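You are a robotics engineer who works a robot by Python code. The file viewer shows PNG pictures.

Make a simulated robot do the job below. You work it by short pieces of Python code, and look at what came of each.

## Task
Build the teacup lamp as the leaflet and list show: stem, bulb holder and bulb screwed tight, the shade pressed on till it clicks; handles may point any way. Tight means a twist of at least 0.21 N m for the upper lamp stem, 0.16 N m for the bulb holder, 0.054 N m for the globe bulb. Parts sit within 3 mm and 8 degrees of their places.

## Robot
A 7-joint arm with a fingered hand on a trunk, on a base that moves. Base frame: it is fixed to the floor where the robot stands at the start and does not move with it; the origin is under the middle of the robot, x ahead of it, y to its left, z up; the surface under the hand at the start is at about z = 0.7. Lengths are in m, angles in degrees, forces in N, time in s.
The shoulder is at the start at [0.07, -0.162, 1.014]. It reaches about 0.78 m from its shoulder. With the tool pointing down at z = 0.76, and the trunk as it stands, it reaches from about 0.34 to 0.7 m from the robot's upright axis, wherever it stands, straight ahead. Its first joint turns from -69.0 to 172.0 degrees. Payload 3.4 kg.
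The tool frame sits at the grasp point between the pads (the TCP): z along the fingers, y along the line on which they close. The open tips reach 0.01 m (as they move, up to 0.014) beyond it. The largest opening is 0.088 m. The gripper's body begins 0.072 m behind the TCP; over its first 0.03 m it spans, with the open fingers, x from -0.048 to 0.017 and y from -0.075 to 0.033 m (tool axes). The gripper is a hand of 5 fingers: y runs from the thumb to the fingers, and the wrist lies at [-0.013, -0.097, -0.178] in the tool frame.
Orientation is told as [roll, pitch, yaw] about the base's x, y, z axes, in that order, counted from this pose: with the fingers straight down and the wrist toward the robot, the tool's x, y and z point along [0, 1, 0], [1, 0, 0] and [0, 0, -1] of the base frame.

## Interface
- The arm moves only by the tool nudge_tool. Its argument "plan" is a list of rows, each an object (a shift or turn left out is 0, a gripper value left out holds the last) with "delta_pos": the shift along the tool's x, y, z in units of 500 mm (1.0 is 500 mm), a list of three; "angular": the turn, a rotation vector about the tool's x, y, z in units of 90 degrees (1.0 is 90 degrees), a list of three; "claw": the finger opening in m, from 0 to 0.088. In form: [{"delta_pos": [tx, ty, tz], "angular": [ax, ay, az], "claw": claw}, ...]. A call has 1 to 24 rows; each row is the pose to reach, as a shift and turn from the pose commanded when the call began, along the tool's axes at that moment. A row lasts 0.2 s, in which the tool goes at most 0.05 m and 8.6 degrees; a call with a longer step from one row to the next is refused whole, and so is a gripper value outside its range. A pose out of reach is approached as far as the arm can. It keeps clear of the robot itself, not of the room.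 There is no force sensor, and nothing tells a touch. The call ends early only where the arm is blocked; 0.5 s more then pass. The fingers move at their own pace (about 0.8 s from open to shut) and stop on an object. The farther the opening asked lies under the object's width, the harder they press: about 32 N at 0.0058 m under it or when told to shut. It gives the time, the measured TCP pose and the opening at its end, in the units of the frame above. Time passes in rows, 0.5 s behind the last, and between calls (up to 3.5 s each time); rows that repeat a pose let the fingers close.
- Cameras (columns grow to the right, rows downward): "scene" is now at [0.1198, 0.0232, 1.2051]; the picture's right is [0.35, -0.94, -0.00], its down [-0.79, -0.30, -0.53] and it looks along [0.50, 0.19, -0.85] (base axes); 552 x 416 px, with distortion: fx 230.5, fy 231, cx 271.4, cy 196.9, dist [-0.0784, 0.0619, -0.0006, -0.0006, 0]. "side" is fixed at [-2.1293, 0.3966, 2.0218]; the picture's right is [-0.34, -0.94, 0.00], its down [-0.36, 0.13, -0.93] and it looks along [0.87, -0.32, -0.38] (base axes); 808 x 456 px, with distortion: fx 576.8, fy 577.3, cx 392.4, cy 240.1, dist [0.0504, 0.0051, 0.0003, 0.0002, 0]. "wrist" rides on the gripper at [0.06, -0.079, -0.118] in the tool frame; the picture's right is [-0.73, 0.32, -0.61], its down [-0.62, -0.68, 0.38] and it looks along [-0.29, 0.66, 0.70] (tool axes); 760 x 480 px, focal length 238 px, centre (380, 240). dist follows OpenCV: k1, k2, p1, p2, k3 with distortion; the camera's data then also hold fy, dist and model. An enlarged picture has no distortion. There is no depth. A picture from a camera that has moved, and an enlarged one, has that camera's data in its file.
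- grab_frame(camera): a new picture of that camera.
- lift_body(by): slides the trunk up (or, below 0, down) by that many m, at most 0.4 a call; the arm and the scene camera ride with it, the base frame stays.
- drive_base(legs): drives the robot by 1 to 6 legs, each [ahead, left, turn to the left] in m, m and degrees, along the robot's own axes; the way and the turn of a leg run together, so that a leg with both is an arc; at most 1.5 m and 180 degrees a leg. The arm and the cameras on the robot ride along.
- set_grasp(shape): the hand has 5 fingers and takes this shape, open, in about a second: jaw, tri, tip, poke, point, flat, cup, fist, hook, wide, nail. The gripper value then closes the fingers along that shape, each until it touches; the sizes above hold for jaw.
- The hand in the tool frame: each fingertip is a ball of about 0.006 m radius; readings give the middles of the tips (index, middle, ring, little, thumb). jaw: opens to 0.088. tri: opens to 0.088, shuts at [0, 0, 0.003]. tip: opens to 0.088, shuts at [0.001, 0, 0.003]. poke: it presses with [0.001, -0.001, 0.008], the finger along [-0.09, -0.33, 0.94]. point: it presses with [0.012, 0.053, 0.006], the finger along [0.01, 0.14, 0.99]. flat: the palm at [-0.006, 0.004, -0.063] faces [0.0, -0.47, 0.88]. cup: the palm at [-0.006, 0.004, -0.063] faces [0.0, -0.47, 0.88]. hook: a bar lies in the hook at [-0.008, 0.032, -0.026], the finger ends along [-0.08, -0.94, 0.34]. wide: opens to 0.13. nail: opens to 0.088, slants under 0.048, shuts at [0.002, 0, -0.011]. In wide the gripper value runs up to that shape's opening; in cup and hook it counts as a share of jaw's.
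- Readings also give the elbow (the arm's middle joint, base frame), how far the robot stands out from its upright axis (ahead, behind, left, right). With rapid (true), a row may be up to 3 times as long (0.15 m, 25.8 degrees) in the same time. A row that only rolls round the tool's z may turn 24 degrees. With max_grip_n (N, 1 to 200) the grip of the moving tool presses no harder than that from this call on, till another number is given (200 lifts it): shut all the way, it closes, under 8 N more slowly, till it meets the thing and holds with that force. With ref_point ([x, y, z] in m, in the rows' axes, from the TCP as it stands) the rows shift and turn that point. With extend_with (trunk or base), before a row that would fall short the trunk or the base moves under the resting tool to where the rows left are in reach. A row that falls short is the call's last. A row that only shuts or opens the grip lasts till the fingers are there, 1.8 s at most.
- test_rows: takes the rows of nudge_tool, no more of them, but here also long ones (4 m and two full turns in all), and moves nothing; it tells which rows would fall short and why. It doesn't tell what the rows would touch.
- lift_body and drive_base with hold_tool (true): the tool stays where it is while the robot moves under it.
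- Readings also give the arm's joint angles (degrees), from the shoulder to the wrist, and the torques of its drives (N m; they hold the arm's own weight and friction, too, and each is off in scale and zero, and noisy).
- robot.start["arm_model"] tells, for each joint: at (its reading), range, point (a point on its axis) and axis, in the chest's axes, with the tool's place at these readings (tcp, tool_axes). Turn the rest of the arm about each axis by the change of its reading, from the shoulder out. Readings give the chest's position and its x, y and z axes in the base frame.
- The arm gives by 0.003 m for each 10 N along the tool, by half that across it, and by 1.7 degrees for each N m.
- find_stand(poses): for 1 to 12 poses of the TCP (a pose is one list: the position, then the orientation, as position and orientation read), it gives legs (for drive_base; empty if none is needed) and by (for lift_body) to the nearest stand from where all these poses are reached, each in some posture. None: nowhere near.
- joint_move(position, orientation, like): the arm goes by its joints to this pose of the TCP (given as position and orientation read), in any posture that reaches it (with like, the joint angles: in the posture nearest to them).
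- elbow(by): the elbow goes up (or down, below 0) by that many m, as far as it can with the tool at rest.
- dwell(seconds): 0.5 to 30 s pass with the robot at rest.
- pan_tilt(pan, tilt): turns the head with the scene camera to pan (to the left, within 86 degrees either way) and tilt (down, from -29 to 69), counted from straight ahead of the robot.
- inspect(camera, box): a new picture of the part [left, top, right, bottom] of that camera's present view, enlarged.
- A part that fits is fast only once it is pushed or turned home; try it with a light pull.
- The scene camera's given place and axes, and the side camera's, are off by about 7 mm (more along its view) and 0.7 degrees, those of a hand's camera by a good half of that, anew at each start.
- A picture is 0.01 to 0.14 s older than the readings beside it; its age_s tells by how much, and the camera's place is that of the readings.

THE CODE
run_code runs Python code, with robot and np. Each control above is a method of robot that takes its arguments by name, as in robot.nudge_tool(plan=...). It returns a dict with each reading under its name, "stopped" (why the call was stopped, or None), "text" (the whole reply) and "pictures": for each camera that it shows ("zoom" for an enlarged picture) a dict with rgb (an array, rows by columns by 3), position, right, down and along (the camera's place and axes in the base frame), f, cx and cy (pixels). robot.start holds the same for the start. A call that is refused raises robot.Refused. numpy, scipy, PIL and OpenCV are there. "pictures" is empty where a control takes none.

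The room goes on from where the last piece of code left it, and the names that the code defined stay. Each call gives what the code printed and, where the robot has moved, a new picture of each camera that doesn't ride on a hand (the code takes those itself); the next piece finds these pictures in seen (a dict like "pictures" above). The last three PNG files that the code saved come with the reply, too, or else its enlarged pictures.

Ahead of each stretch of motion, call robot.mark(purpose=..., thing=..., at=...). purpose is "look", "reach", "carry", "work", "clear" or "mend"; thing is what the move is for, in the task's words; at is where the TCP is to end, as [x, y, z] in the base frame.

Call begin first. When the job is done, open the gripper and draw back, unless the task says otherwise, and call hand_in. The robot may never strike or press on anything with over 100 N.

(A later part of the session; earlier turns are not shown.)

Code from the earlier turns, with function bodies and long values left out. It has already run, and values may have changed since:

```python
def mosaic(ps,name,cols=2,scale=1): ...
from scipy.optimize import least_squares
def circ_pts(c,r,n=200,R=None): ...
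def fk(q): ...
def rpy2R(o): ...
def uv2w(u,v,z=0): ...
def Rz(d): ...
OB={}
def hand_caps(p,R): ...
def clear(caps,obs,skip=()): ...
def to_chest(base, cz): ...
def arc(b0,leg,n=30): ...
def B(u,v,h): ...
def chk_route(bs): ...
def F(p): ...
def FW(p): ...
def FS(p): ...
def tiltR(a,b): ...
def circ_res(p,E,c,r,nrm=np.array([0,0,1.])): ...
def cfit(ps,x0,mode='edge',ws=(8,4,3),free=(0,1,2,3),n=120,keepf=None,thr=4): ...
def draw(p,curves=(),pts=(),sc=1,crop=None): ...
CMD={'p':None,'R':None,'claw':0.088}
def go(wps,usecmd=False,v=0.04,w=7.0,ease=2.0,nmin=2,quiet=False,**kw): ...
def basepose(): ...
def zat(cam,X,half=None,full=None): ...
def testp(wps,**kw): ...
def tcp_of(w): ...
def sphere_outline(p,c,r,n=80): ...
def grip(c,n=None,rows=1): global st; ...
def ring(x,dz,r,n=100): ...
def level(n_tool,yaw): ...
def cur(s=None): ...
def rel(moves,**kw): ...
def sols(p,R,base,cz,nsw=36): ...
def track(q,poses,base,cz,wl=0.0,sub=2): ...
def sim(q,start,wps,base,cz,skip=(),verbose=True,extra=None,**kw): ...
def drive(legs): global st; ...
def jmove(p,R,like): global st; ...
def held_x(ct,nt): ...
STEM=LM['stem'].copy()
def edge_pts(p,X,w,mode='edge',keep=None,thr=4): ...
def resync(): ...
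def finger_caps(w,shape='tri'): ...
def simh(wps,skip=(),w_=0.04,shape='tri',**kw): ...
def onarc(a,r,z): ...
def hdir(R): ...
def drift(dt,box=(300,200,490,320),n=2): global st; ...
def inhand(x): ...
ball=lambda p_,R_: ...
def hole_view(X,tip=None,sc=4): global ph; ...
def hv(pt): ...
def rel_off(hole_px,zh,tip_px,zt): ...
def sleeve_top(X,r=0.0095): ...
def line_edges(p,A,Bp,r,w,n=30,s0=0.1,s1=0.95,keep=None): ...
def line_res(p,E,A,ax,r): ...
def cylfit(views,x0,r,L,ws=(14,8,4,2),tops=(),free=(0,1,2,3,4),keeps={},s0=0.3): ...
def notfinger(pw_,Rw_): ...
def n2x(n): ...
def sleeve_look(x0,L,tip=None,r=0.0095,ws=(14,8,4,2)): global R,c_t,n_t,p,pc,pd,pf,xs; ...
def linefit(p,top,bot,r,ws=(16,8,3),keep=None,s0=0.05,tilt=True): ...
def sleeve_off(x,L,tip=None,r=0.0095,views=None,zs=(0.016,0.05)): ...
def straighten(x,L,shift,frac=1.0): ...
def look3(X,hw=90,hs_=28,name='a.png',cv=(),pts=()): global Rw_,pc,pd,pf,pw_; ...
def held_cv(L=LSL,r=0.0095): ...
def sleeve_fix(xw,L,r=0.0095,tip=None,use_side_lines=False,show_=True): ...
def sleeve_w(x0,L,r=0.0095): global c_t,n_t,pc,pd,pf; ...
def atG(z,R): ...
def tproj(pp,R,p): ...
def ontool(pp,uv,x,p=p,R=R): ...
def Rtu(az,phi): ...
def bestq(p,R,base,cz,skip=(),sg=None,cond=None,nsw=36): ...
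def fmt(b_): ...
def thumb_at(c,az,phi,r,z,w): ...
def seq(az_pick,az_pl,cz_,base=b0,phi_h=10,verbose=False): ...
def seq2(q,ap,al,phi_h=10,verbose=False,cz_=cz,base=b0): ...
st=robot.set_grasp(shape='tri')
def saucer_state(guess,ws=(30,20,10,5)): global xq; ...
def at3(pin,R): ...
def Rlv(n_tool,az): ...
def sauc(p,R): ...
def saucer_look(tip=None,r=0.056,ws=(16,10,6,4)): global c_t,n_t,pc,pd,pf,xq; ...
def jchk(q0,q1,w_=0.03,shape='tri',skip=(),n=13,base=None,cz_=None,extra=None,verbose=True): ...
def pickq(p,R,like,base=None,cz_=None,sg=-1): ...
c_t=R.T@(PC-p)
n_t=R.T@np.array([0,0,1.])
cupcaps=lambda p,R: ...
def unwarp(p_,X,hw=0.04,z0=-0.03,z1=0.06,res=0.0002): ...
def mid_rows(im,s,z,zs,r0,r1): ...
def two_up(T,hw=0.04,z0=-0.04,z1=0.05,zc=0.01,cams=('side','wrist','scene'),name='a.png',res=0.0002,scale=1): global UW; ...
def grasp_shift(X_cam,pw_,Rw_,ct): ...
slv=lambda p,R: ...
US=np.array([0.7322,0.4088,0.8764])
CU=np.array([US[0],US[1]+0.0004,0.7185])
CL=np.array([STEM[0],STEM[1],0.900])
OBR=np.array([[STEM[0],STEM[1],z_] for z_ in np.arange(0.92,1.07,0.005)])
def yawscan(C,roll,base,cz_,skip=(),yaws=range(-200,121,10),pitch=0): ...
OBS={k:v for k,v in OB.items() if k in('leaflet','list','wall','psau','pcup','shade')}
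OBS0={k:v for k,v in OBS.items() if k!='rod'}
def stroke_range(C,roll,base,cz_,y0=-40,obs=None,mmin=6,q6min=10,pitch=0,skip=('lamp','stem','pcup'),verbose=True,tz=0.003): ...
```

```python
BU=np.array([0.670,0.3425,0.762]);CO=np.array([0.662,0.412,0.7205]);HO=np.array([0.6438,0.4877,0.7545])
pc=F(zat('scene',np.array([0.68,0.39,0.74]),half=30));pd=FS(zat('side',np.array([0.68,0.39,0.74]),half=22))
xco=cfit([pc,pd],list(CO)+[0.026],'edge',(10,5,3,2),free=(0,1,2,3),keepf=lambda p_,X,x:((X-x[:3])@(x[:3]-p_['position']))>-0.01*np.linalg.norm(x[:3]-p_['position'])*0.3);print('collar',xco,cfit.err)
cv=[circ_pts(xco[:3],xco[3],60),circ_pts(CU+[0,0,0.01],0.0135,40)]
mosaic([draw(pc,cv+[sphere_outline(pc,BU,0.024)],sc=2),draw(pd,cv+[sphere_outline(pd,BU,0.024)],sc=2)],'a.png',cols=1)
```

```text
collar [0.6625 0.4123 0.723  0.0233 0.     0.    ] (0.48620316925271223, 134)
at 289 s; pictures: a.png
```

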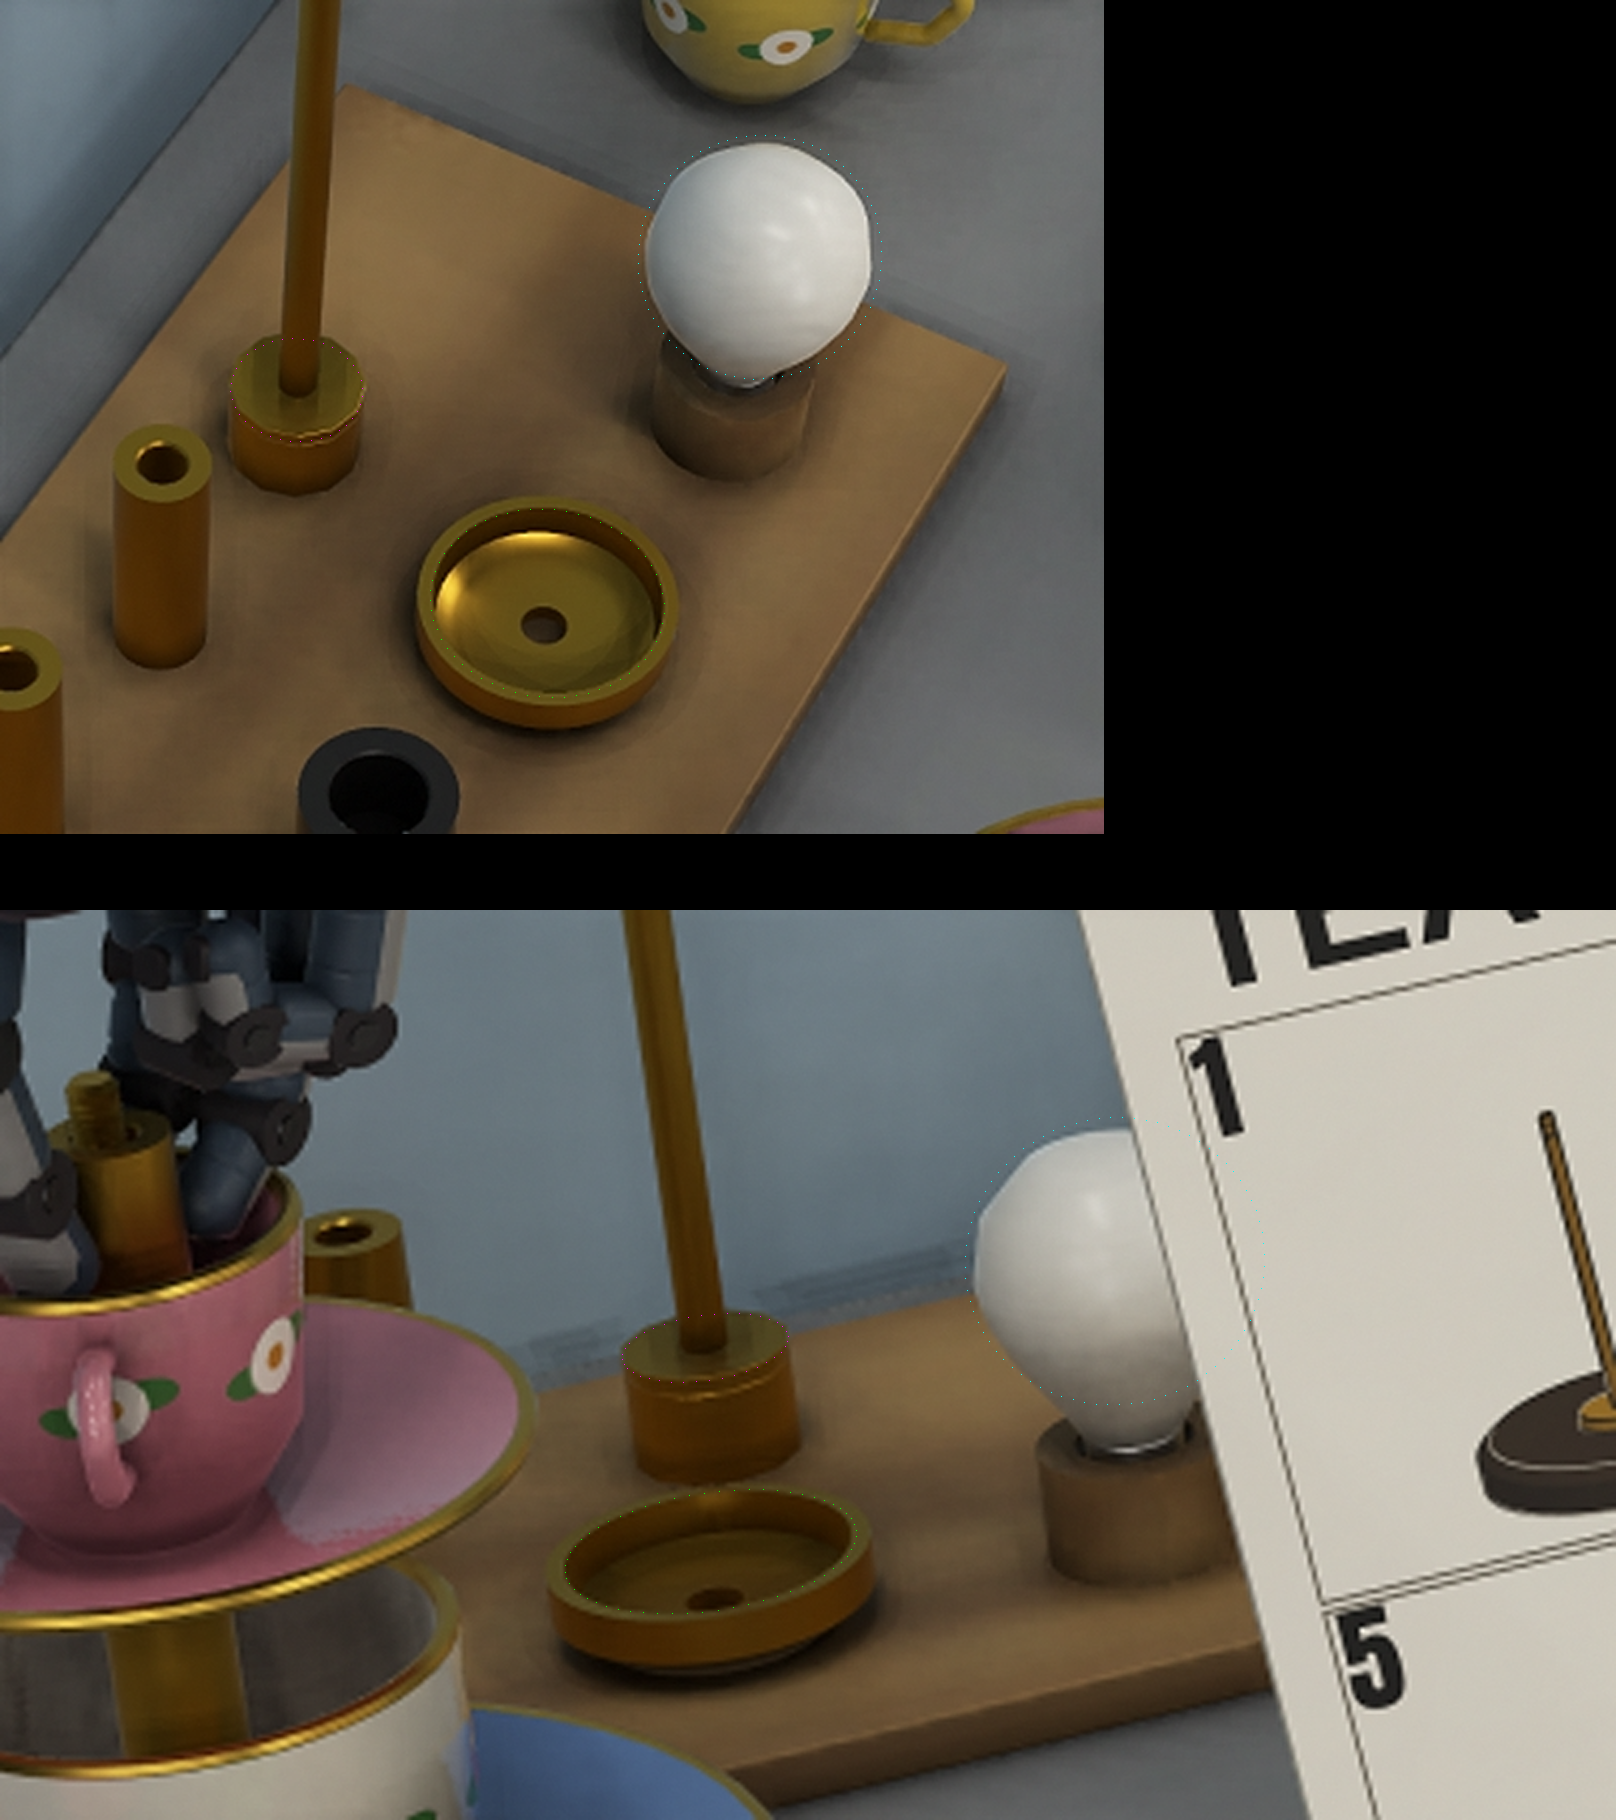

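```python
CO=np.array([0.6625,0.4123,0.723])
def sph(c,r,n=150):
    i=np.arange(n)+.5;ph_=np.arccos(1-2*i/n);th=np.pi*(1+5**.5)*i;return c+r*np.c_[np.cos(th)*np.sin(ph_),np.sin(th)*np.sin(ph_),np.cos(ph_)]
OB['bulb']=np.vstack([sph(BU,0.0228),circ_pts(np.array([BU[0],BU[1],0.727]),0.016,16)])
OB['collar']=circ_pts(CO,0.0262,40)
S3=np.array([0.7076,0.5184,0.7648]);S4=np.array([0.7198,0.4638,0.7648])
for k,c_ in(('s3',S3),('s4',S4)): OB[k]=np.vstack([circ_pts(np.array([c_[0],c_[1],z_]),0.0097,14) for z_ in np.arange(0.715,0.766,0.005)])
res=[]
for roll in(19,22,25):
  for pitch in(-8,0,8):
    for yaw in range(-100,-55,5):
        R_=rpy2R([roll,pitch,yaw]);p_=CU+[0,0,0.003]-R_@[0,0.001,0.003]
        cl=clear(hand_caps(p_,R_)+finger_caps(0.038)(p_,R_),OB,('ustem','urod','board','table'));cr=clear(hand_caps(p_,R_)+finger_caps(0.022)(p_,R_)[6:],{'r':OB['urod']})[0]-0.004
        res.append((min(cl[0],cr),roll,pitch,yaw,cl,cr))
for r in sorted(res,key=lambda t:-t[0])[:14]: print(r[1:4],'hand %.4f %s %d'%r[4],'rod %.4f'%r[5])
```

```text
(19, 0, -75) hand 0.0060 s4 15 rod 0.0069
(19, 8, -85) hand 0.0053 bulb 4 rod 0.0065
(25, 0, -80) hand 0.0052 s4 15 rod 0.0105
(25, -8, -75) hand 0.0051 s4 15 rod 0.0084
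(25, 8, -90) hand 0.0051 s4 15 rod 0.0087
(22, -8, -70) hand 0.0070 s4 15 rod 0.0050
(19, 8, -90) hand 0.0050 s4 15 rod 0.0065
(22, 8, -90) hand 0.0048 s4 15 rod 0.0086
(22, 0, -80) hand 0.0043 s4 15 rod 0.0096
(25, -8, -70) hand 0.0042 bulb 4 rod 0.0084
(19, 0, -70) hand 0.0041 bulb 4 rod 0.0069
(22, -8, -65) hand 0.0040 bulb 4 rod 0.0050
(19, 8, -95) hand 0.0039 s4 15 rod 0.0065
(22, -8, -75) hand 0.0039 s4 15 rod 0.0050
at 289 s; pictures: none, as the robot has not moved
```

```python
b0,cz=basepose();ST2=B(0.785,0.55,-62)
legs=chk_route([b0,ST2]);print(legs,ST2)
pu=CMD['p']+[0,0,0.062]
A_=arc(b0,legs[0])
for a in A_[::max(1,len(A_)//5)]:
    Rd=Rz(a[2]-b0[2]);p_=np.array([a[0],a[1],0])+Rd@(pu-np.array([b0[0],b0[1],0]));print(p_.round(3),'%.3f %s'%clear(hand_caps(p_,Rd@CMD['R'])+finger_caps(0.03)(p_,Rd@CMD['R']),OB)[:2])
robot.mark(purpose='clear',thing='short brass sleeve',at=[float(x) for x in pu])
grip(0.0205,14)
rel([([0,0,0.02],0.0205),([0,0,0.062],0.036)],v=0.02)
two_up(np.array([STEM[0],STEM[1],0.888]),zc=0.0,z0=-0.03,z1=0.03,hw=0.035,res=0.00014,cams=('side','wrist'))
```

```text
[ 0.07   0.005 18.5  ] leg clearance 0.057999999999999996 max v 0.55
[[0.07004090597117485, 0.004746322593612328, 18.5]] (np.float64(0.362416574236778), np.float64(0.8873439168205742), -49.2)
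[0.482 0.49  0.94 ] 0.029 lamp
[0.519 0.489 0.94 ] 0.030 lamp
[0.556 0.49  0.94 ] 0.055 lamp
[0.592 0.494 0.94 ] 0.079 pcup
[0.629 0.5   0.94 ] 0.108 pcup
grip w 0.0175 tips [[0.007, 0.0146, 0.003], [-0.0064, 0.014, 0.0029], [-0.0209, -0.0057, -0.052], [-0.0314, -0.0057, -0.0565], [-0.0001, -0.0181, 0.0031]] stopped None
t 292.0 pos [0.4824, 0.4898, 0.9396] rpy [6.2, -3.4, -40.4] w 0.0343 q [75.5, 41.0, -92.9, 116.8, 42.6, -55.9, 63.1] elbow [0.1227, 0.5236, 1.1442] chest z 1.2094 stopped None
  rows 6 err mm [ 0.  -0.3 -0.1] deg [ 0.11 -0.02 -0.23]
side l [ 0.04 -1.  ] elev 23.5
wrist l [-0.94 -0.33] elev 61.5
at 292 s; pictures: scene, side, a.png
```

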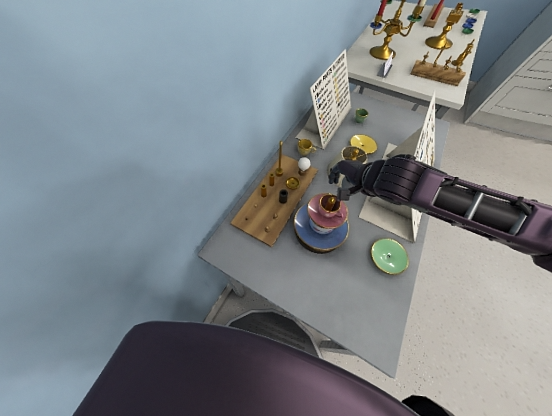

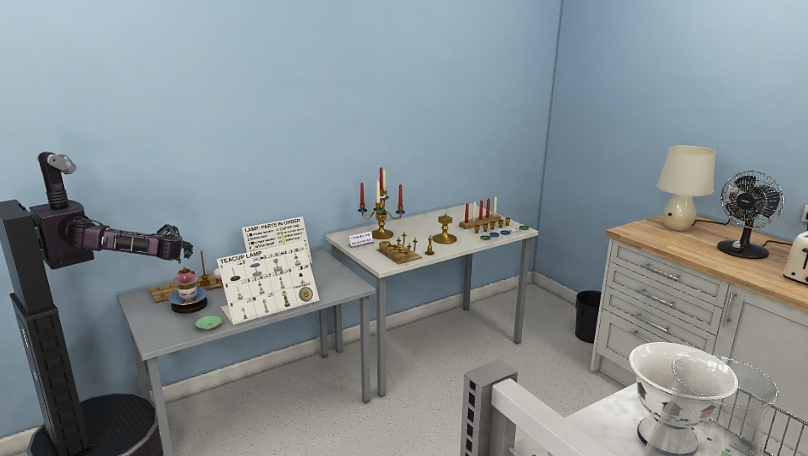

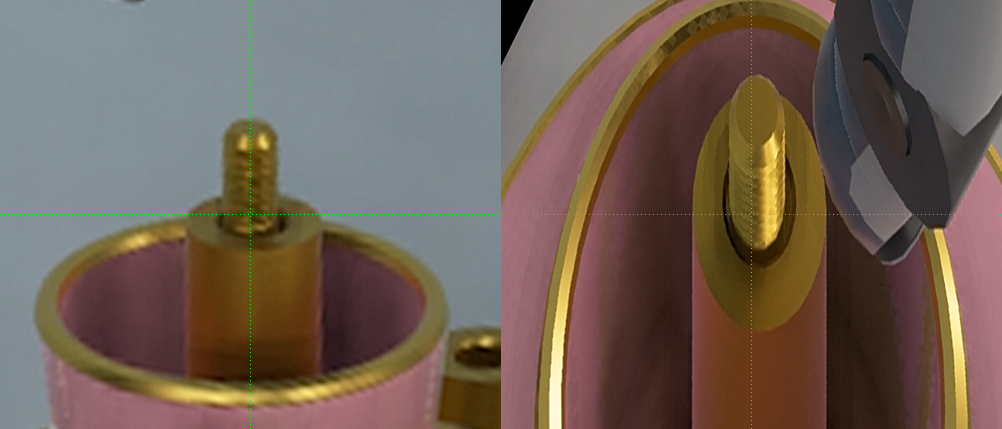

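```python
SLT=0.8868
Rus=rpy2R([22,0,-77]);pg=CU+[0,0,0.003]-Rus@[0,0.001,0.003]
robot.mark(purpose='reach',thing='upper lamp stem',at=[float(x) for x in pg])
drive([[float(x) for x in legs[0]]]);resync()
pc=F(zat('scene',STEM));print('stem in head cam',linefit(pc,STEM-[0,0,0.001],STEM-[0,0,0.012],0.004,ws=(8,4,2),tilt=False))
pc2=F(zat('scene',np.array([0.68,0.39,0.74]),half=30));cv=[circ_pts(CO,0.026,60),circ_pts(CU+[0,0,0.01],0.0135,40),circ_pts(S4,0.0095,30),sphere_outline(pc2,BU,0.0225)]
mosaic([draw(pc,[circ_pts(STEM,0.0028,20),circ_pts(np.array([STEM[0],STEM[1],0.8364]),0.056)]),draw(pc2,cv)],'a.png')
p0=CMD['p']
ww=[(pg+[-0.012,0.0,0.175],Rus,0.038),(pg+[0,0,0.12],Rus,0.038),(pg+[0,0,0.04],Rus,0.038)]
r=simh(ww,w_=0.038,skip=('ustem',));r2=sim(r['q'],r['end'],[(pg,Rus)],*basepose(),skip=('ustem','board'),extra=finger_caps(0.038));testp(ww+[(pg,Rus)])
```

```text
t 293.5 pos [0.6556, 0.5072, 0.9413] rpy [6.1, -3.5, -22.2] w 0.0342 q [75.5, 41.1, -92.9, 117.0, 42.5, -55.9, 63.1] elbow [0.3016, 0.4233, 1.1457] chest z 1.2089 stopped None
base (0.3577, 0.8864, -49.3) [0.7851 0.5452 0.    ]
stem in head cam (array([-0.0005, -0.0005]), array([-0.9964, -0.0845,  0.    ]), (0.36, 60))
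q [ 53  17 -85  64  16 -50 109] margin 13 err 0.000 |q6|min 50 dq 7 ez 1.03 arm 0.029 lamp hand 0.012 s4 rows 14
q [ 50  12 -85  53  13 -42 111] margin 32 err 0.000 |q6|min 42 dq 5 ez 1.01 arm 0.010 lamp hand 0.005 bulb rows 4
every row is in reach
fingertips at the last pose, as now bent (base frame): [[0.744, 0.387, 0.722], [0.732, 0.385, 0.717], [0.694, 0.407, 0.758], [0.684, 0.405, 0.76], [0.726, 0.434, 0.72]]
at 293 s; pictures: scene, side, a.png
```

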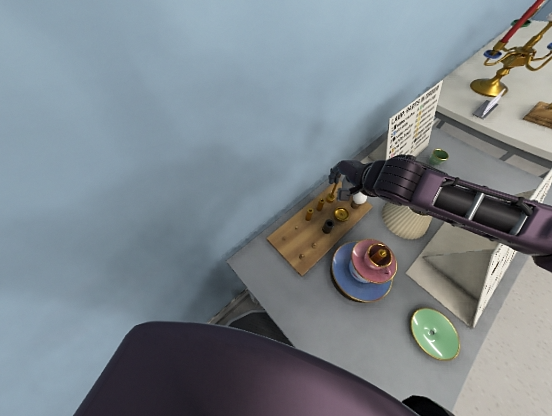

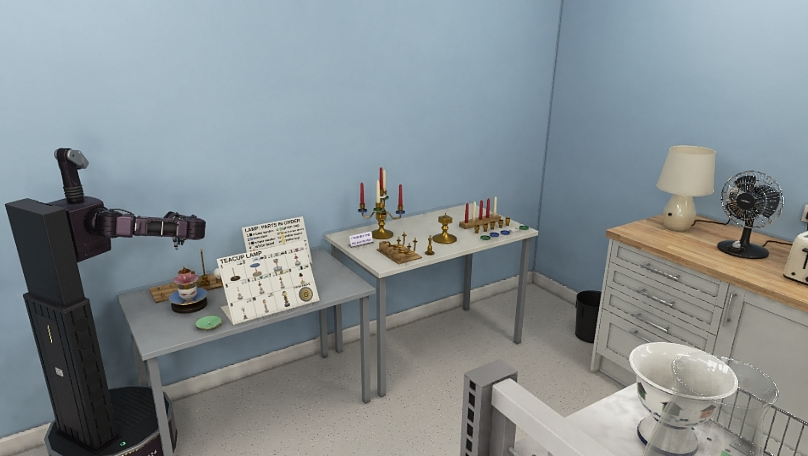

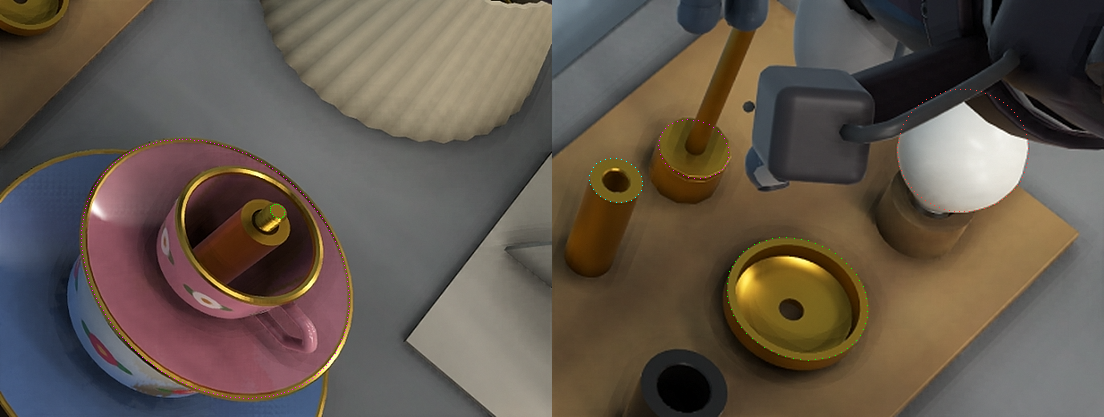

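```python
OB['lamp']=OB['lamp'][OB['lamp'][:,2]<0.901]
b0,cz=basepose()
for cz_ in(1.209,1.235):
    for x in sols(pg,Rus,b0,cz_,36):
        if x[0][5]<0 and x[3]>8: print(cz_,x[0].round().astype(int),'m%.0f'%x[3],'E',x[1].round(3),'clr %.3f %s'%clear([(x[4],x[1],0.055),(x[1],x[2],0.048)],OB)[:2])
```

```text
1.209 [ 27 -12  -2  53 -20 -39  50] m11 E [0.437 0.647 0.954] clr 0.025 pcup
1.209 [  69    5 -136   53   29  -33  148] m11 E [0.46  0.511 1.081] clr 0.047 pcup
1.209 [  66    8 -127   53   26  -36  140] m20 E [0.447 0.508 1.069] clr 0.042 pcup
1.209 [  63   10 -117   53   24  -38  133] m30 E [0.435 0.508 1.056] clr 0.036 pcup
1.209 [  59   11 -107   53   20  -39  126] m34 E [0.425 0.511 1.043] clr 0.030 lamp
1.209 [ 55  12 -97  53  17 -41 119] m35 E [0.416 0.516 1.029] clr 0.023 lamp
1.209 [ 51  13 -87  53  13 -42 112] m36 E [0.408 0.523 1.015] clr 0.016 lamp
1.209 [ 46  12 -77  53  10 -43 105] m35 E [0.403 0.533 1.002] clr 0.010 lamp
1.209 [ 43  11 -67  53   6 -44  98] m34 E [0.399 0.545 0.99 ] clr 0.007 lamp
1.209 [ 39   9 -57  53   2 -44  91] m32 E [0.398 0.559 0.979] clr 0.006 lamp
1.209 [ 36   6 -48  53  -2 -44  84] m29 E [0.4   0.573 0.969] clr 0.004 pcup
1.209 [ 33   3 -39  53  -6 -44  77] m26 E [0.403 0.588 0.962] clr 0.005 pcup
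1.209 [ 31   0 -29  53  -9 -43  71] m23 E [0.409 0.604 0.956] clr 0.008 pcup
1.209 [ 29  -4 -20  53 -13 -42  64] m19 E [0.417 0.619 0.953] clr 0.012 pcup
1.209 [ 28  -8 -11  53 -17 -41  57] m15 E [0.426 0.634 0.952] clr 0.018 pcup
1.235 [ 30 -12  -1  42 -24 -32  54] m11 E [0.444 0.637 0.988] clr 0.032 pcup
1.235 [ 30 -15   9  42 -27 -30  47] m8 E [0.453 0.646 0.991] clr 0.036 pcup
1.235 [  64    2 -136   42   30  -29  146] m11 E [0.463 0.532 1.08 ] clr 0.048 pcup
1.235 [  61    4 -126   42   26  -31  139] m21 E [0.453 0.53  1.071] clr 0.044 pcup
1.235 [  58    6 -117   42   23  -32  132] m29 E [0.444 0.531 1.062] clr 0.040 pcup
1.235 [  55    7 -107   42   19  -34  125] m30 E [0.436 0.533 1.052] clr 0.036 pcup
1.235 [ 52   8 -97  42  15 -35 119] m31 E [0.429 0.537 1.042] clr 0.032 pcup
1.235 [ 49   8 -87  42  12 -36 112] m31 E [0.423 0.543 1.032] clr 0.028 pcup
1.235 [ 45   8 -77  42   8 -36 106] m31 E [0.419 0.551 1.022] clr 0.024 pcup
1.235 [ 42   7 -67  42   4 -37  99] m30 E [0.416 0.56  1.013] clr 0.022 pcup
1.235 [ 39   5 -58  42   0 -37  93] m28 E [0.415 0.57  1.005] clr 0.020 pcup
1.235 [ 37   3 -48  42  -4 -37  86] m26 E [0.416 0.581 0.998] clr 0.019 pcup
1.235 [ 34   1 -38  42  -8 -36  80] m24 E [0.419 0.593 0.993] clr 0.020 pcup
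1.235 [ 33  -2 -29  42 -12 -36  73] m21 E [0.423 0.605 0.989] clr 0.021 pcup
1.235 [ 31  -5 -20  42 -16 -35  67] m18 E [0.429 0.616 0.987] clr 0.024 pcup
1.235 [ 30  -8 -10  42 -20 -33  60] m15 E [0.436 0.627 0.986] clr 0.027 pcup
at 293 s; pictures: none, as the robot has not moved
```

```python
pj=pg+[-0.006,0,0.185]
for x in sols(pj,Rus,b0,cz,36):
    if x[0][5]<0 and -135<x[0][2]<-95:
        r2=sim(x[0],(pj,Rus),[(pg+[0,0,0.13],Rus),(pg,Rus)],b0,cz,skip=('ustem','board'),extra=finger_caps(0.038));print('   from',x[0].round().astype(int),jchk(st['joint angles'],x[0],w_=0.035,verbose=False))
```

```text
q [  67    7 -129   53   27  -35  142] margin 18 err 0.000 |q6|min 35 dq 8 ez 1.07 arm 0.043 pcup hand 0.005 bulb rows 7
   from [  95   20 -128   90   42  -50  137] [0.0123 0.1093]
q [  64    9 -121   53   25  -37  136] margin 26 err 0.000 |q6|min 37 dq 8 ez 1.06 arm 0.038 pcup hand 0.005 bulb rows 7
   from [  89   23 -118   90   40  -55  129] [0.0157 0.1093]
q [  60   11 -111   53   22  -39  129] margin 22 err 0.000 |q6|min 39 dq 8 ez 1.05 arm 0.033 pcup hand 0.005 bulb rows 7
   from [  83   26 -108   90   37  -60  122] [0.0188 0.1093]
q [  56   12 -101   53   18  -40  122] margin 17 err 0.000 |q6|min 40 dq 8 ez 1.03 arm 0.025 lamp hand 0.005 bulb rows 7
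   from [ 76  27 -97  90  34 -64 115] [0.0216 0.1093]
at 293 s; pictures: none, as the robot has not moved
```

```python
pj=pg+[-0.006,0,0.195]
qj=pickq(pj,Rus,[89,23,-120,90,40,-55,130]);print(qj.round());jchk(st['joint angles'],qj,w_=0.035)
```

```text
[  91.   23. -118.   91.   41.  -56.  129.]
0.0 [0.656 0.511 0.941] [  6.  -3. -22.] hand 0.081 wall arm 0.149 leaflet
0.08 [0.662 0.507 0.935] [  8.  -2. -26.] hand 0.076 wall arm 0.150 leaflet
0.17 [0.668 0.502 0.93 ] [  9.  -1. -31.] hand 0.074 wall arm 0.151 leaflet
0.25 [0.674 0.497 0.926] [ 11.  -0. -36.] hand 0.074 wall arm 0.153 leaflet
0.33 [0.68  0.49  0.922] [ 12.   1. -40.] hand 0.069 ustem arm 0.153 wall
0.42 [0.686 0.483 0.919] [ 13.   1. -45.] hand 0.059 ustem arm 0.146 wall
0.5 [0.692 0.475 0.916] [ 14.   2. -49.] hand 0.050 ustem arm 0.140 wall
0.58 [0.697 0.466 0.914] [ 15.   2. -54.] hand 0.041 ustem arm 0.134 wall
0.67 [0.703 0.456 0.913] [ 16.   2. -59.] hand 0.032 ustem arm 0.128 wall
0.75 [0.709 0.446 0.913] [ 17.   2. -63.] hand 0.026 ustem arm 0.123 wall
0.83 [0.714 0.434 0.914] [ 19.   1. -68.] hand 0.023 ustem arm 0.118 wall
0.92 [0.719 0.422 0.916] [ 20.   1. -72.] hand 0.025 ustem arm 0.114 wall
1.0 [0.725 0.409 0.92 ] [ 22.  -0. -77.] hand 0.033 ustem arm 0.109 wall
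at 293 s; pictures: none, as the robot has not moved
```

```python
jmove(pj,Rus,qj)
ww=[(pg+[-0.002,0,0.14],Rus,0.038),(pg+[0,0,0.10],Rus,0.038),(pg+[0,0,0.035],Rus,0.038)]
r=simh(ww,w_=0.038,skip=('ustem',))
go(ww,usecmd=True,v=0.03)
def armclr(skip=()):
    b,cz=basepose();c,Rc=to_chest(b,cz);p,R,P,_=fk(np.radians(st['joint angles']));P=c+P@Rc.T
    return clear([(P[1],P[3],0.055),(P[3],P[5],0.048)],OB,skip)
print(armclr(),st['fingertips'])
r2=simh([(pg,Rus)],w_=0.038,skip=('ustem','board'))
CT=CU+[0,0,0.01]
zw=zat('wrist',CT,half=70);pf=FW(zw);pw_,Rw_=tcp_of(zw)
x=cfit([pf],list(CT)+[0.0133],'edge',(20,10,5),free=(0,1),keepf=lambda p_,X,x:notfinger(pw_,Rw_)(p_,X));print('coupling in wrist cam',(x[:3]-CT)*1e3,cfit.err,'cam-cmd',(pw_-CMD['p'])*1e3)
pd=FS(zat('side',CT+[0,0,0.03],half=35));pc=F(zat('scene',CT+[-0.02,0,0.02],half=40))
mosaic([draw(pf,[circ_pts(CT,0.0135,40),circ_pts(x[:3],0.0135,40)]),pd,pc,zat('side',STEM+[0,0,0.02],half=40)],'a.png')
```

```text
t 295.2 pos [0.7253, 0.4097, 0.9196] rpy [22.3, 0.1, -77.1] w 0.0342 q [87.7, 24.9, -112.7, 92.2, 39.5, -59.1, 126.2] elbow [0.3943, 0.4391, 1.1855] chest z 1.2092 stopped None
err [-0.3  0.  -0.1] [ 0.14 -0.28 -0.1 ]
q [  67   14 -116   63   25  -43  132] margin 23 err 0.000 |q6|min 43 dq 6 ez 1.08 arm 0.059 lamp hand 0.009 s4 rows 7
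t 297.2 pos [0.7296, 0.4099, 0.7598] rpy [22.3, 0.1, -76.8] w 0.0364 q [66.8, 14.5, -114.9, 64.5, 24.0, -44.2, 132.0] elbow [0.4214, 0.4827, 1.0774] chest z 1.2095 stopped None
  rows 8 err mm [-1.3 -0.   0.3] deg [ 0.11 -0.25  0.12]
(np.float64(0.056673775392172915), 'lamp', 1) [[0.007, 0.0252, 0.0026], [-0.0075, 0.0251, 0.004], [-0.0211, -0.0059, -0.0472], [-0.0294, -0.0072, -0.0514], [-0.0006, -0.0257, 0.0032]]
q [  62   10 -115   52   23  -38  132] margin 32 err 0.000 |q6|min 38 dq 5 ez 1.05 arm 0.035 pcup hand 0.005 bulb rows 3
coupling in wrist cam [-0.6874 -0.7192  0.    ] (1.5735891123638432, 62) cam-cmd [-1.2249 -0.0286  0.0929]
at 297 s; pictures: scene, side, a.png
```

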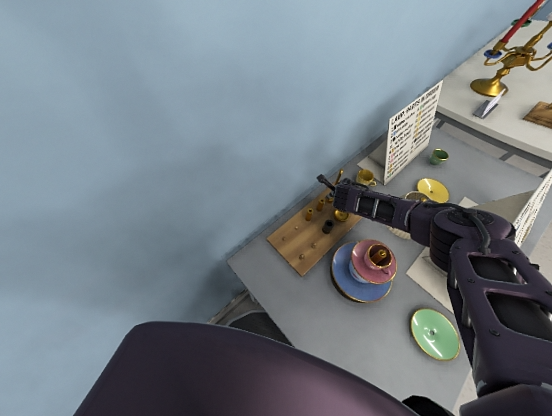

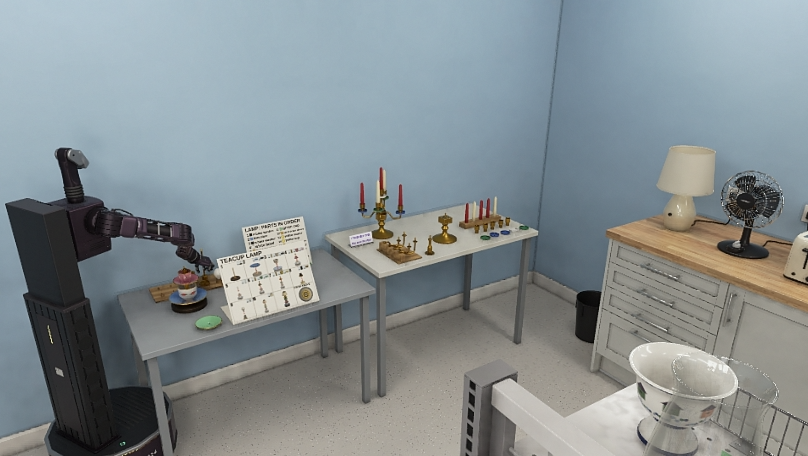

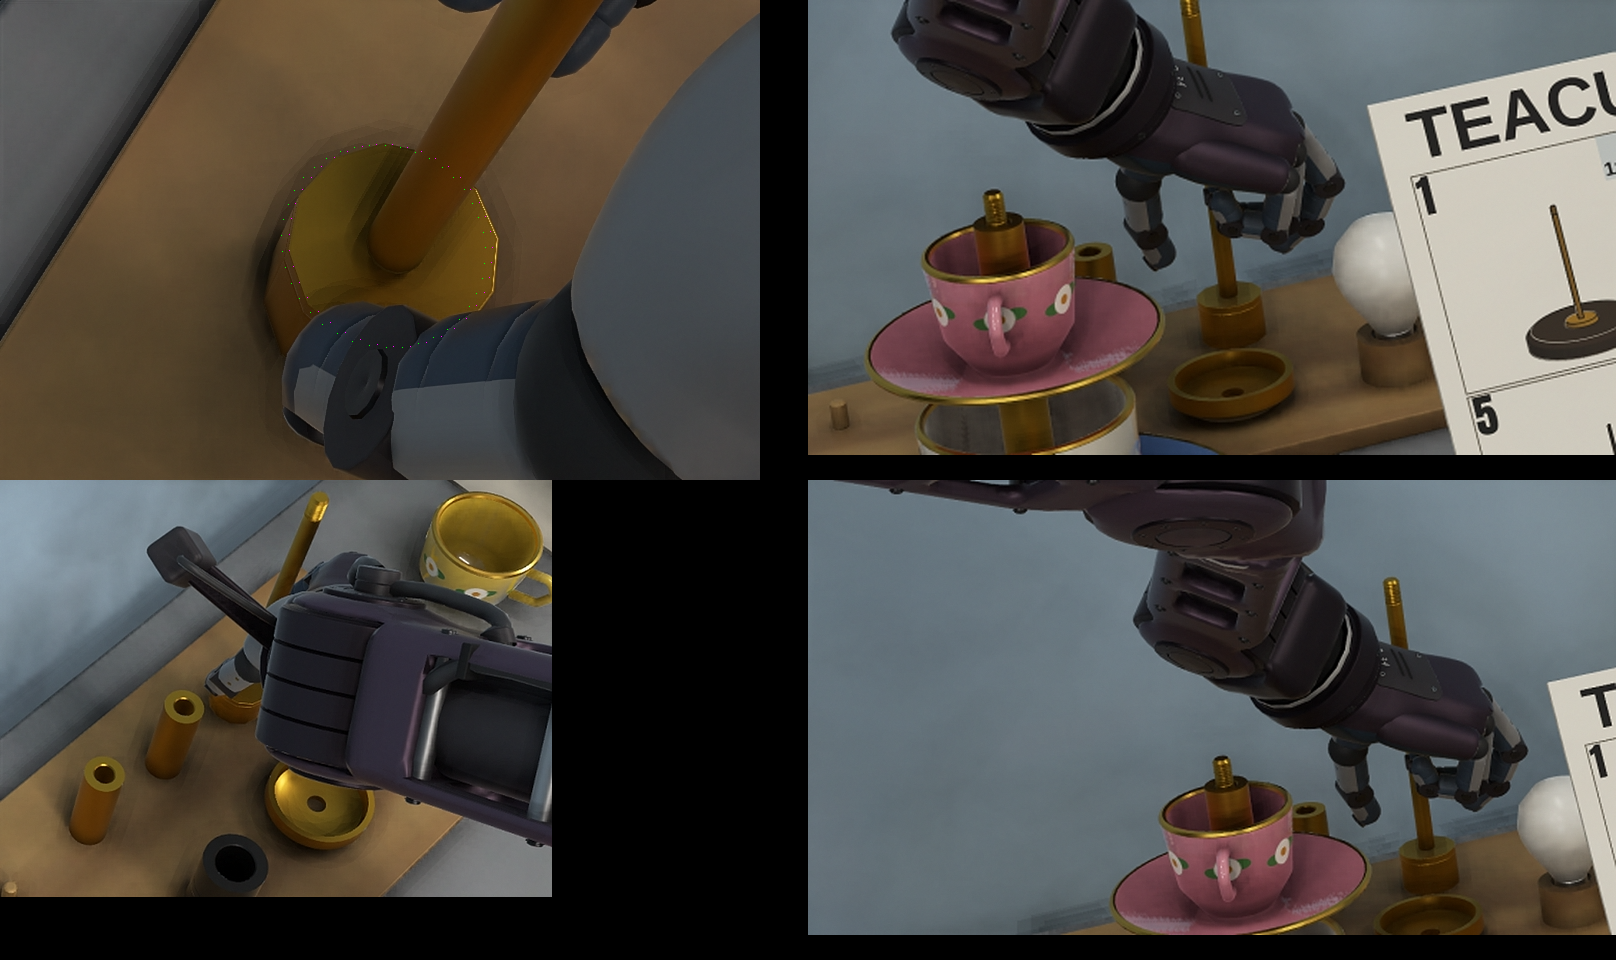

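```python
rel([[0,-0.0004,-0.0352]],v=0.01)
grip(0.018,18)
LUS=0.168
def ustem_look(x0,tip=None,show_=True,cams=('side','scene')):
    """x0: centre of the coupling's lower face + tilt; fits the rod's and coupling's side lines"""
    global pf,pd,pc,c_t,n_t,pw_,Rw_
    T=STEM if tip is None else tip;x=np.array(x0,float);n=tiltR(*x[3:])[:,2]
    zw=zat('wrist',x[:3]+n*0.03,half=90);pf=FW(zw);pw_,Rw_=tcp_of(zw);pd=FS(zat('side',x[:3]+n*0.07,half=36));pc=F(zat('scene',x[:3]+n*0.06,half=60));nf=notfinger(pw_,Rw_)
    def fit(views,x,tops):
        x=x.copy()
        for w in(16,8,4,2):
            n=tiltR(*x[3:])[:,2];D=[]
            for p_ in views:
                k=min(1.5,p_['f']/np.linalg.norm(x[:3]-p_['position'])/4000);ww=max(2,w*k)
                D.append(('l',p_,line_edges(p_,x[:3]+n*0.03,x[:3]+n*(0.155 if p_ is not pf else 0.075),0.004,min(ww,0.003*k*4000+1),n=50,s0=0,s1=1,keep=nf),0.004))
                if p_ in tops or any(p_ is t for t in tops):
                    X=ring(x,0.02,0.0132,60);D.append(('c',p_,edge_pts(p_,X,ww,'edge',nf(p_,X)),0.02))
            def f(z):
                n=tiltR(*z[3:])[:,2]
                return np.concatenate([line_res(p,E,z[:3],n,r) if k=='l' else circ_res(p,E,z[:3]+n*r,0.0132,n)*0.5 for k,p,E,r in D if len(E)]+[(z[2:3]-x0[2])/0.002])
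            s=least_squares(f,x,loss='cauchy',f_scale=0.7,x_scale=np.array([1e-3]*3+[2e-2]*2));x=s.x
        return x,(round(float(np.median(np.abs(s.fun))),2),len(s.fun))
    class W(dict):
        __eq__=object.__eq__;__hash__=object.__hash__
    pf,pd,pc=W(pf),W(pd),W(pc)
    xa,e=fit([pf,pd,pc],x,[pf]);print('all: foot',xa[:3],'tilt',np.degrees(xa[3:]).round(1),'foot-tip',((xa[:3]-T)*1e3).round(1),e)
    c_t=Rw_.T@(xa[:3]-pw_);n_t=Rw_.T@tiltR(*xa[3:])[:,2];print('c_t',c_t,'n_t',n_t,np.array(st['fingertips'])[[0,1,4]].tolist(),st['grip_width'])
    cv=[ring(xa,0.02,0.0133,40),ring(xa,0,0.0133,40),ring(xa,0.06,0.004,16),ring(xa,LUS,0.004,16)]
    if show_: mosaic([draw(pf,cv),draw(pd,cv,pts=[T]),draw(pc,cv,pts=[T])],'a.png')
    return xa
p,R=cur();c_t=R.T@(CU-[0,0,0.01]-p);n_t=R.T@np.array([0,0,1.])
robot.mark(purpose='carry',thing='upper lamp stem',at=[float(STEM[0]),float(STEM[1]),0.912])
rel([[0,0,0.022]],v=0.008)
xa=ustem_look(held_x(c_t,n_t))
```

```text
t 298.8 pos [0.7313, 0.4097, 0.724] rpy [22.3, 0.0, -76.8] w 0.0364 q [61.6, 11.0, -114.0, 54.5, 21.5, -39.1, 131.9] elbow [0.433, 0.5049, 1.0534] chest z 1.2095 stopped None
  rows 6 err mm [-0.4  0.3  0.2] deg [ 0.05 -0.31  0.11]
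grip w 0.0208 tips [[0.0073, 0.0183, 0.0031], [-0.0075, 0.018, 0.0028], [-0.021, -0.0059, -0.0513], [-0.0303, -0.006, -0.0561], [-0.0006, -0.0159, 0.0023]] stopped None
t 301.7 pos [0.7317, 0.4098, 0.7462] rpy [22.2, 0.0, -77.0] w 0.0212 q [65.4, 13.2, -115.4, 61.3, 23.4, -42.5, 132.6] elbow [0.4262, 0.489, 1.0694] chest z 1.2089 stopped None
  rows 5 err mm [0.2 0.1 0.4] deg [ 0.02 -0.22  0.02]
all: foot [0.7321 0.4093 0.7334] tilt [ 1.6 -1.6] foot-tip [ 249.6  -81.6 -166.8] (0.37, 229)
c_t [-0.0036  0.0006  0.0129] n_t [ 0.3471  0.0219 -0.9376] [[0.0075, 0.0173, 0.0028], [-0.0079, 0.0167, 0.0025], [0.0011, -0.0163, 0.0022]] 0.0212
at 302 s; pictures: scene, side, a.png
```

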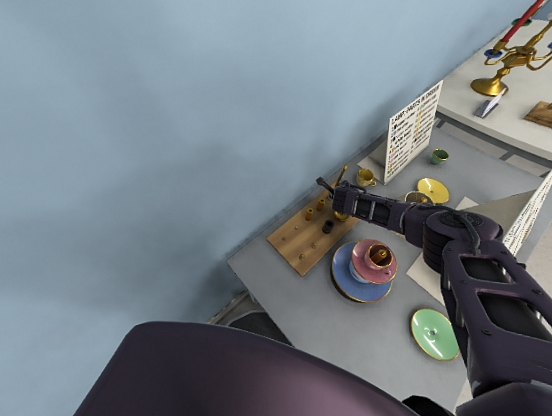

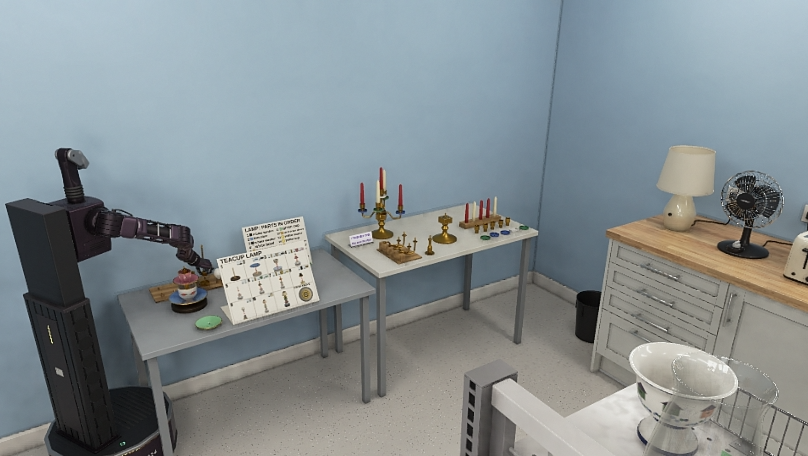

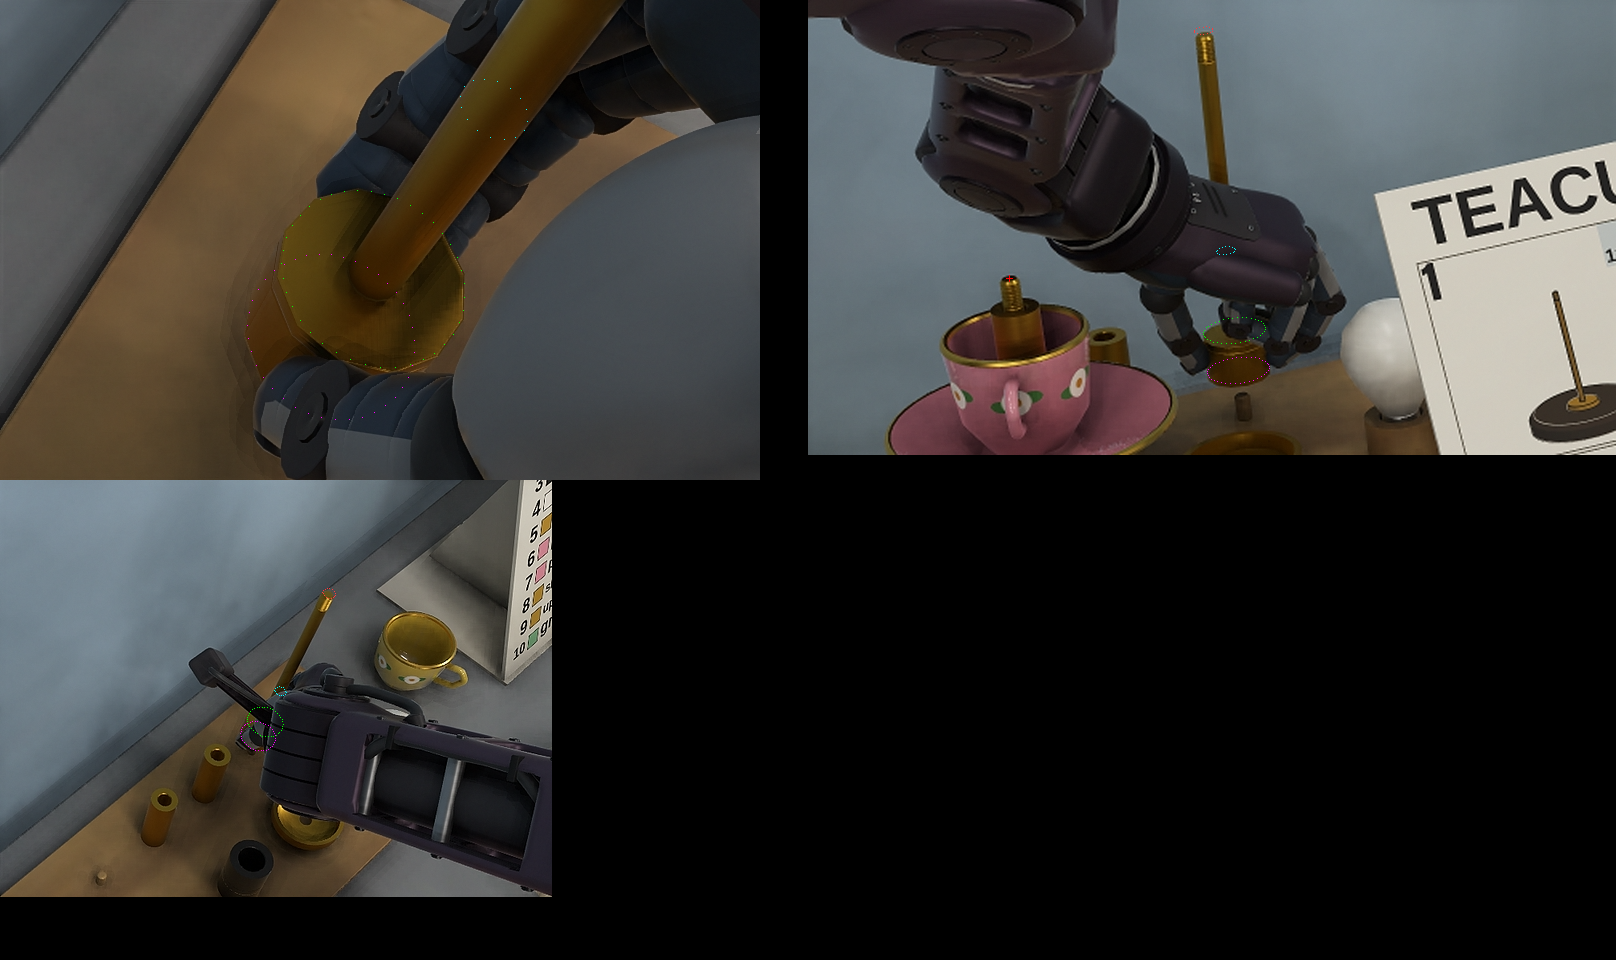

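```python
OB.pop('ustem',None);OB.pop('urod',None)
b0,cz=basepose();CL=np.array([STEM[0],STEM[1],0.908])
def stroke_all(C,roll,base,cz_,y0,obs,mmin=6,q6min=10,pitch=0,tz=0.003,nsw=24):
    def pose(y_): R_=rpy2R([roll,pitch,y_]);return (C-R_@[0,0,tz],R_)
    out=[]
    for x in sols(*pose(y0),base,cz_,nsw):
        if x[3]<mmin or abs(x[0][5])<q6min or clear([(x[4],x[1],0.055),(x[1],x[2],0.048)],obs)[0]<0.015: continue
        q=x[0];y_=y0;why=''
        while y0-y_<360:
            P=pose(y_-6);o=track(q,[P],base,cz_)[0];cl=clear([(o[4],o[1],0.055),(o[1],o[2],0.048)],obs)
            why='err' if o[5]>5e-4 else 'lim' if o[3]<mmin else 'sing' if abs(o[0][5])<q6min else 'dq' if np.abs(o[0]-q).max()>22 else cl[1] if cl[0]<0.015 else 'hand' if clear(hand_caps(*P),obs)[0]<0.004 else ''
            if why: break
            q=o[0];y_-=6
        out.append((y0-y_,x[0].round().astype(int),q.round().astype(int),why))
    return sorted(out,key=lambda t:-t[0])
for cz_ in(1.28,1.34,1.40):
    for y0 in(45,25,5):
        o=stroke_all(CL,21,b0,cz_,y0,OBS)
        print(cz_,y0,o[0] if o else None,[t[0] for t in o])
```

```text
1.28 45 (120, array([ 65,  51, -94,  86, 121, -66, -68]), array([ 28,  63, -73, 133,   2, -69, 115]), 'lim') [120, 48, 48, 48, 36, 36]
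1.28 25 (102, array([ 63,  58, -94,  94, 120, -51, -54]), array([ 28,  62, -73, 133,   1, -72, 116]), 'lim') [102, 102, 102, 30, 30, 30, 30, 24]
1.28 5 (84, array([ 60,  65, -94, 103, 111, -35, -33]), array([ 26,  61, -70, 133,   1, -74, 116]), 'lim') [84, 84, 84, 78, 12, 12, 12, 6, 6, 6]
1.34 45 (138, array([ 46,  44, -72,  75, 107, -73, -71]), array([ -8,  33, -31, 122, -14, -75,  96]), 'lim') [138, 54, 54, 54, 48, 48, 48, 30]
1.34 25 (126, array([ 28,  46, -49,  84,  96, -69, -54]), array([-16,  11, -14, 122, -22, -73,  78]), 'lim') [126, 114, 36, 36, 36, 30, 30, 30, 24]
1.34 5 (120, array([ 11,  43, -26,  93,  82, -66, -36]), array([-17, -16,   1, 119, -38, -66,  67]), 'lim') [120, 114, 96, 18, 18, 12, 12, 12, 6, 6, 6]
1.4 45 (174, array([ 43,  37, -74,  60, 108, -71, -82]), array([-12,  -5, -10, 103, -46, -74, 101]), 'lim') [174, 60, 54, 54, 54, 54, 48, 12]
1.4 25 (150, array([ 29,  41, -53,  70,  98, -65, -65]), array([-14, -16,   1, 104, -48, -61,  87]), 'lim') [150, 126, 48, 42, 42, 36, 36, 36, 30, 30, 30]
1.4 5 (126, array([ 20,  46, -48,  80,  95, -50, -47]), array([-15, -15,   1, 105, -45, -59,  83]), 'lim') [126, 108, 96, 36, 24, 24, 18, 18, 18, 18, 12, 12, 12]
at 302 s; pictures: none, as the robot has not moved
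```

```python
rodcaps=lambda p,R:finger_caps(0.022)(p,R)+[(p+R@(c_t+n_t*0.0135),p+R@(c_t+n_t*0.0136),0.0135)]
def orbit(p0,R0_,axis_xy,dyaw,dz=0.0,step=6.0,claw=None):
    n=max(1,int(np.ceil(abs(dyaw)/step)));A=np.array([axis_xy[0],axis_xy[1],0.]);out=[]
    for i in range(1,n+1):
        Rd=Rz(dyaw*i/n);out.append((A+Rd@(p0-A)+[0,0,dz*i/n],Rd@R0_,claw))
    return out
def rodclr(o,rows):
    m=9
    for x,(p,R,_) in zip(o,rows):
        Pn=np.array([p+R@(c_t+n_t*s_) for s_ in np.arange(0.05,0.175,0.01)]);m=min(m,clear([(x[4],x[1],0.055),(x[1],x[2],0.048)],{'r':Pn})[0])
    return m
for dz_ in(0.08,0.13,0.18):
  for y0 in(40,25):
    cz_=cz+dz_;p0=CMD['p']+[0,0,dz_];Rl=level(n_t,y0);pT=STEM+[0,0,0.006]-Rl@c_t
    ww=[(np.r_[p0[:2]*0.75+pT[:2]*0.25,0.932],level(n_t,-77*0.75+y0*0.25)),(pT+[0.03,-0.01,0.008],level(n_t,y0-8)),(pT,Rl)]
    print(round(cz_,2),y0,end=' ');r=sim(st['joint angles'],(p0,CMD['R']),ww,b0,cz_,extra=rodcaps,skip=('lamp','stem'))
    rows=orbit(pT-[0,0,0.012],Rl,STEM,-150);o=track(r['q'],[(x[0],x[1]) for x in rows],b0,cz_);Q=np.array([x[0] for x in o])
    ok=[x[3]>4 and x[5]<5e-4 for x in o]+[False];k=ok.index(False)
    print('    stroke',k*6,'min|q6| %.0f'%np.abs(Q[:k,5]).min(),'dq %.0f'%np.abs(np.diff(Q[:k],axis=0)).max(),'end',Q[k-1].round().astype(int),'rod %.3f'%rodclr(o[:k],rows),'arm %.3f'%min(clear([(x[4],x[1],0.055),(x[1],x[2],0.048)],OBS0)[0] for x in o[:k]))
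```

```text
1.29 40 q [  95   40 -147   88  -14   45   85] margin 0 err 0.000 |q6|min 3 dq 9 ez 1.16 arm 0.094 leaflet hand 0.032 pcup rows 19
Traceback (most recent call last):
  File "code179", line 19, in <module>
    print('    stroke',k*6,'min|q6| %.0f'%np.abs(Q[:k,5]).min(),'dq %.0f'%np.abs(np.diff(Q[:k],axis=0)).max(),'end',Q[k-1].round().astype(int),'rod %.3f'%rodclr(o[:k],rows),'arm %.3f'%min(clear([(x[4],x[1],0.055),(x[1],x[2],0.048)],OBS0)[0] for x in o[:k]))
                                          ~~~~~~~~~~~~~~~~~~~^^
ValueError: zero-size array to reduction operation minimum which has no identity
at 302 s; pictures: none, as the robot has not moved
```

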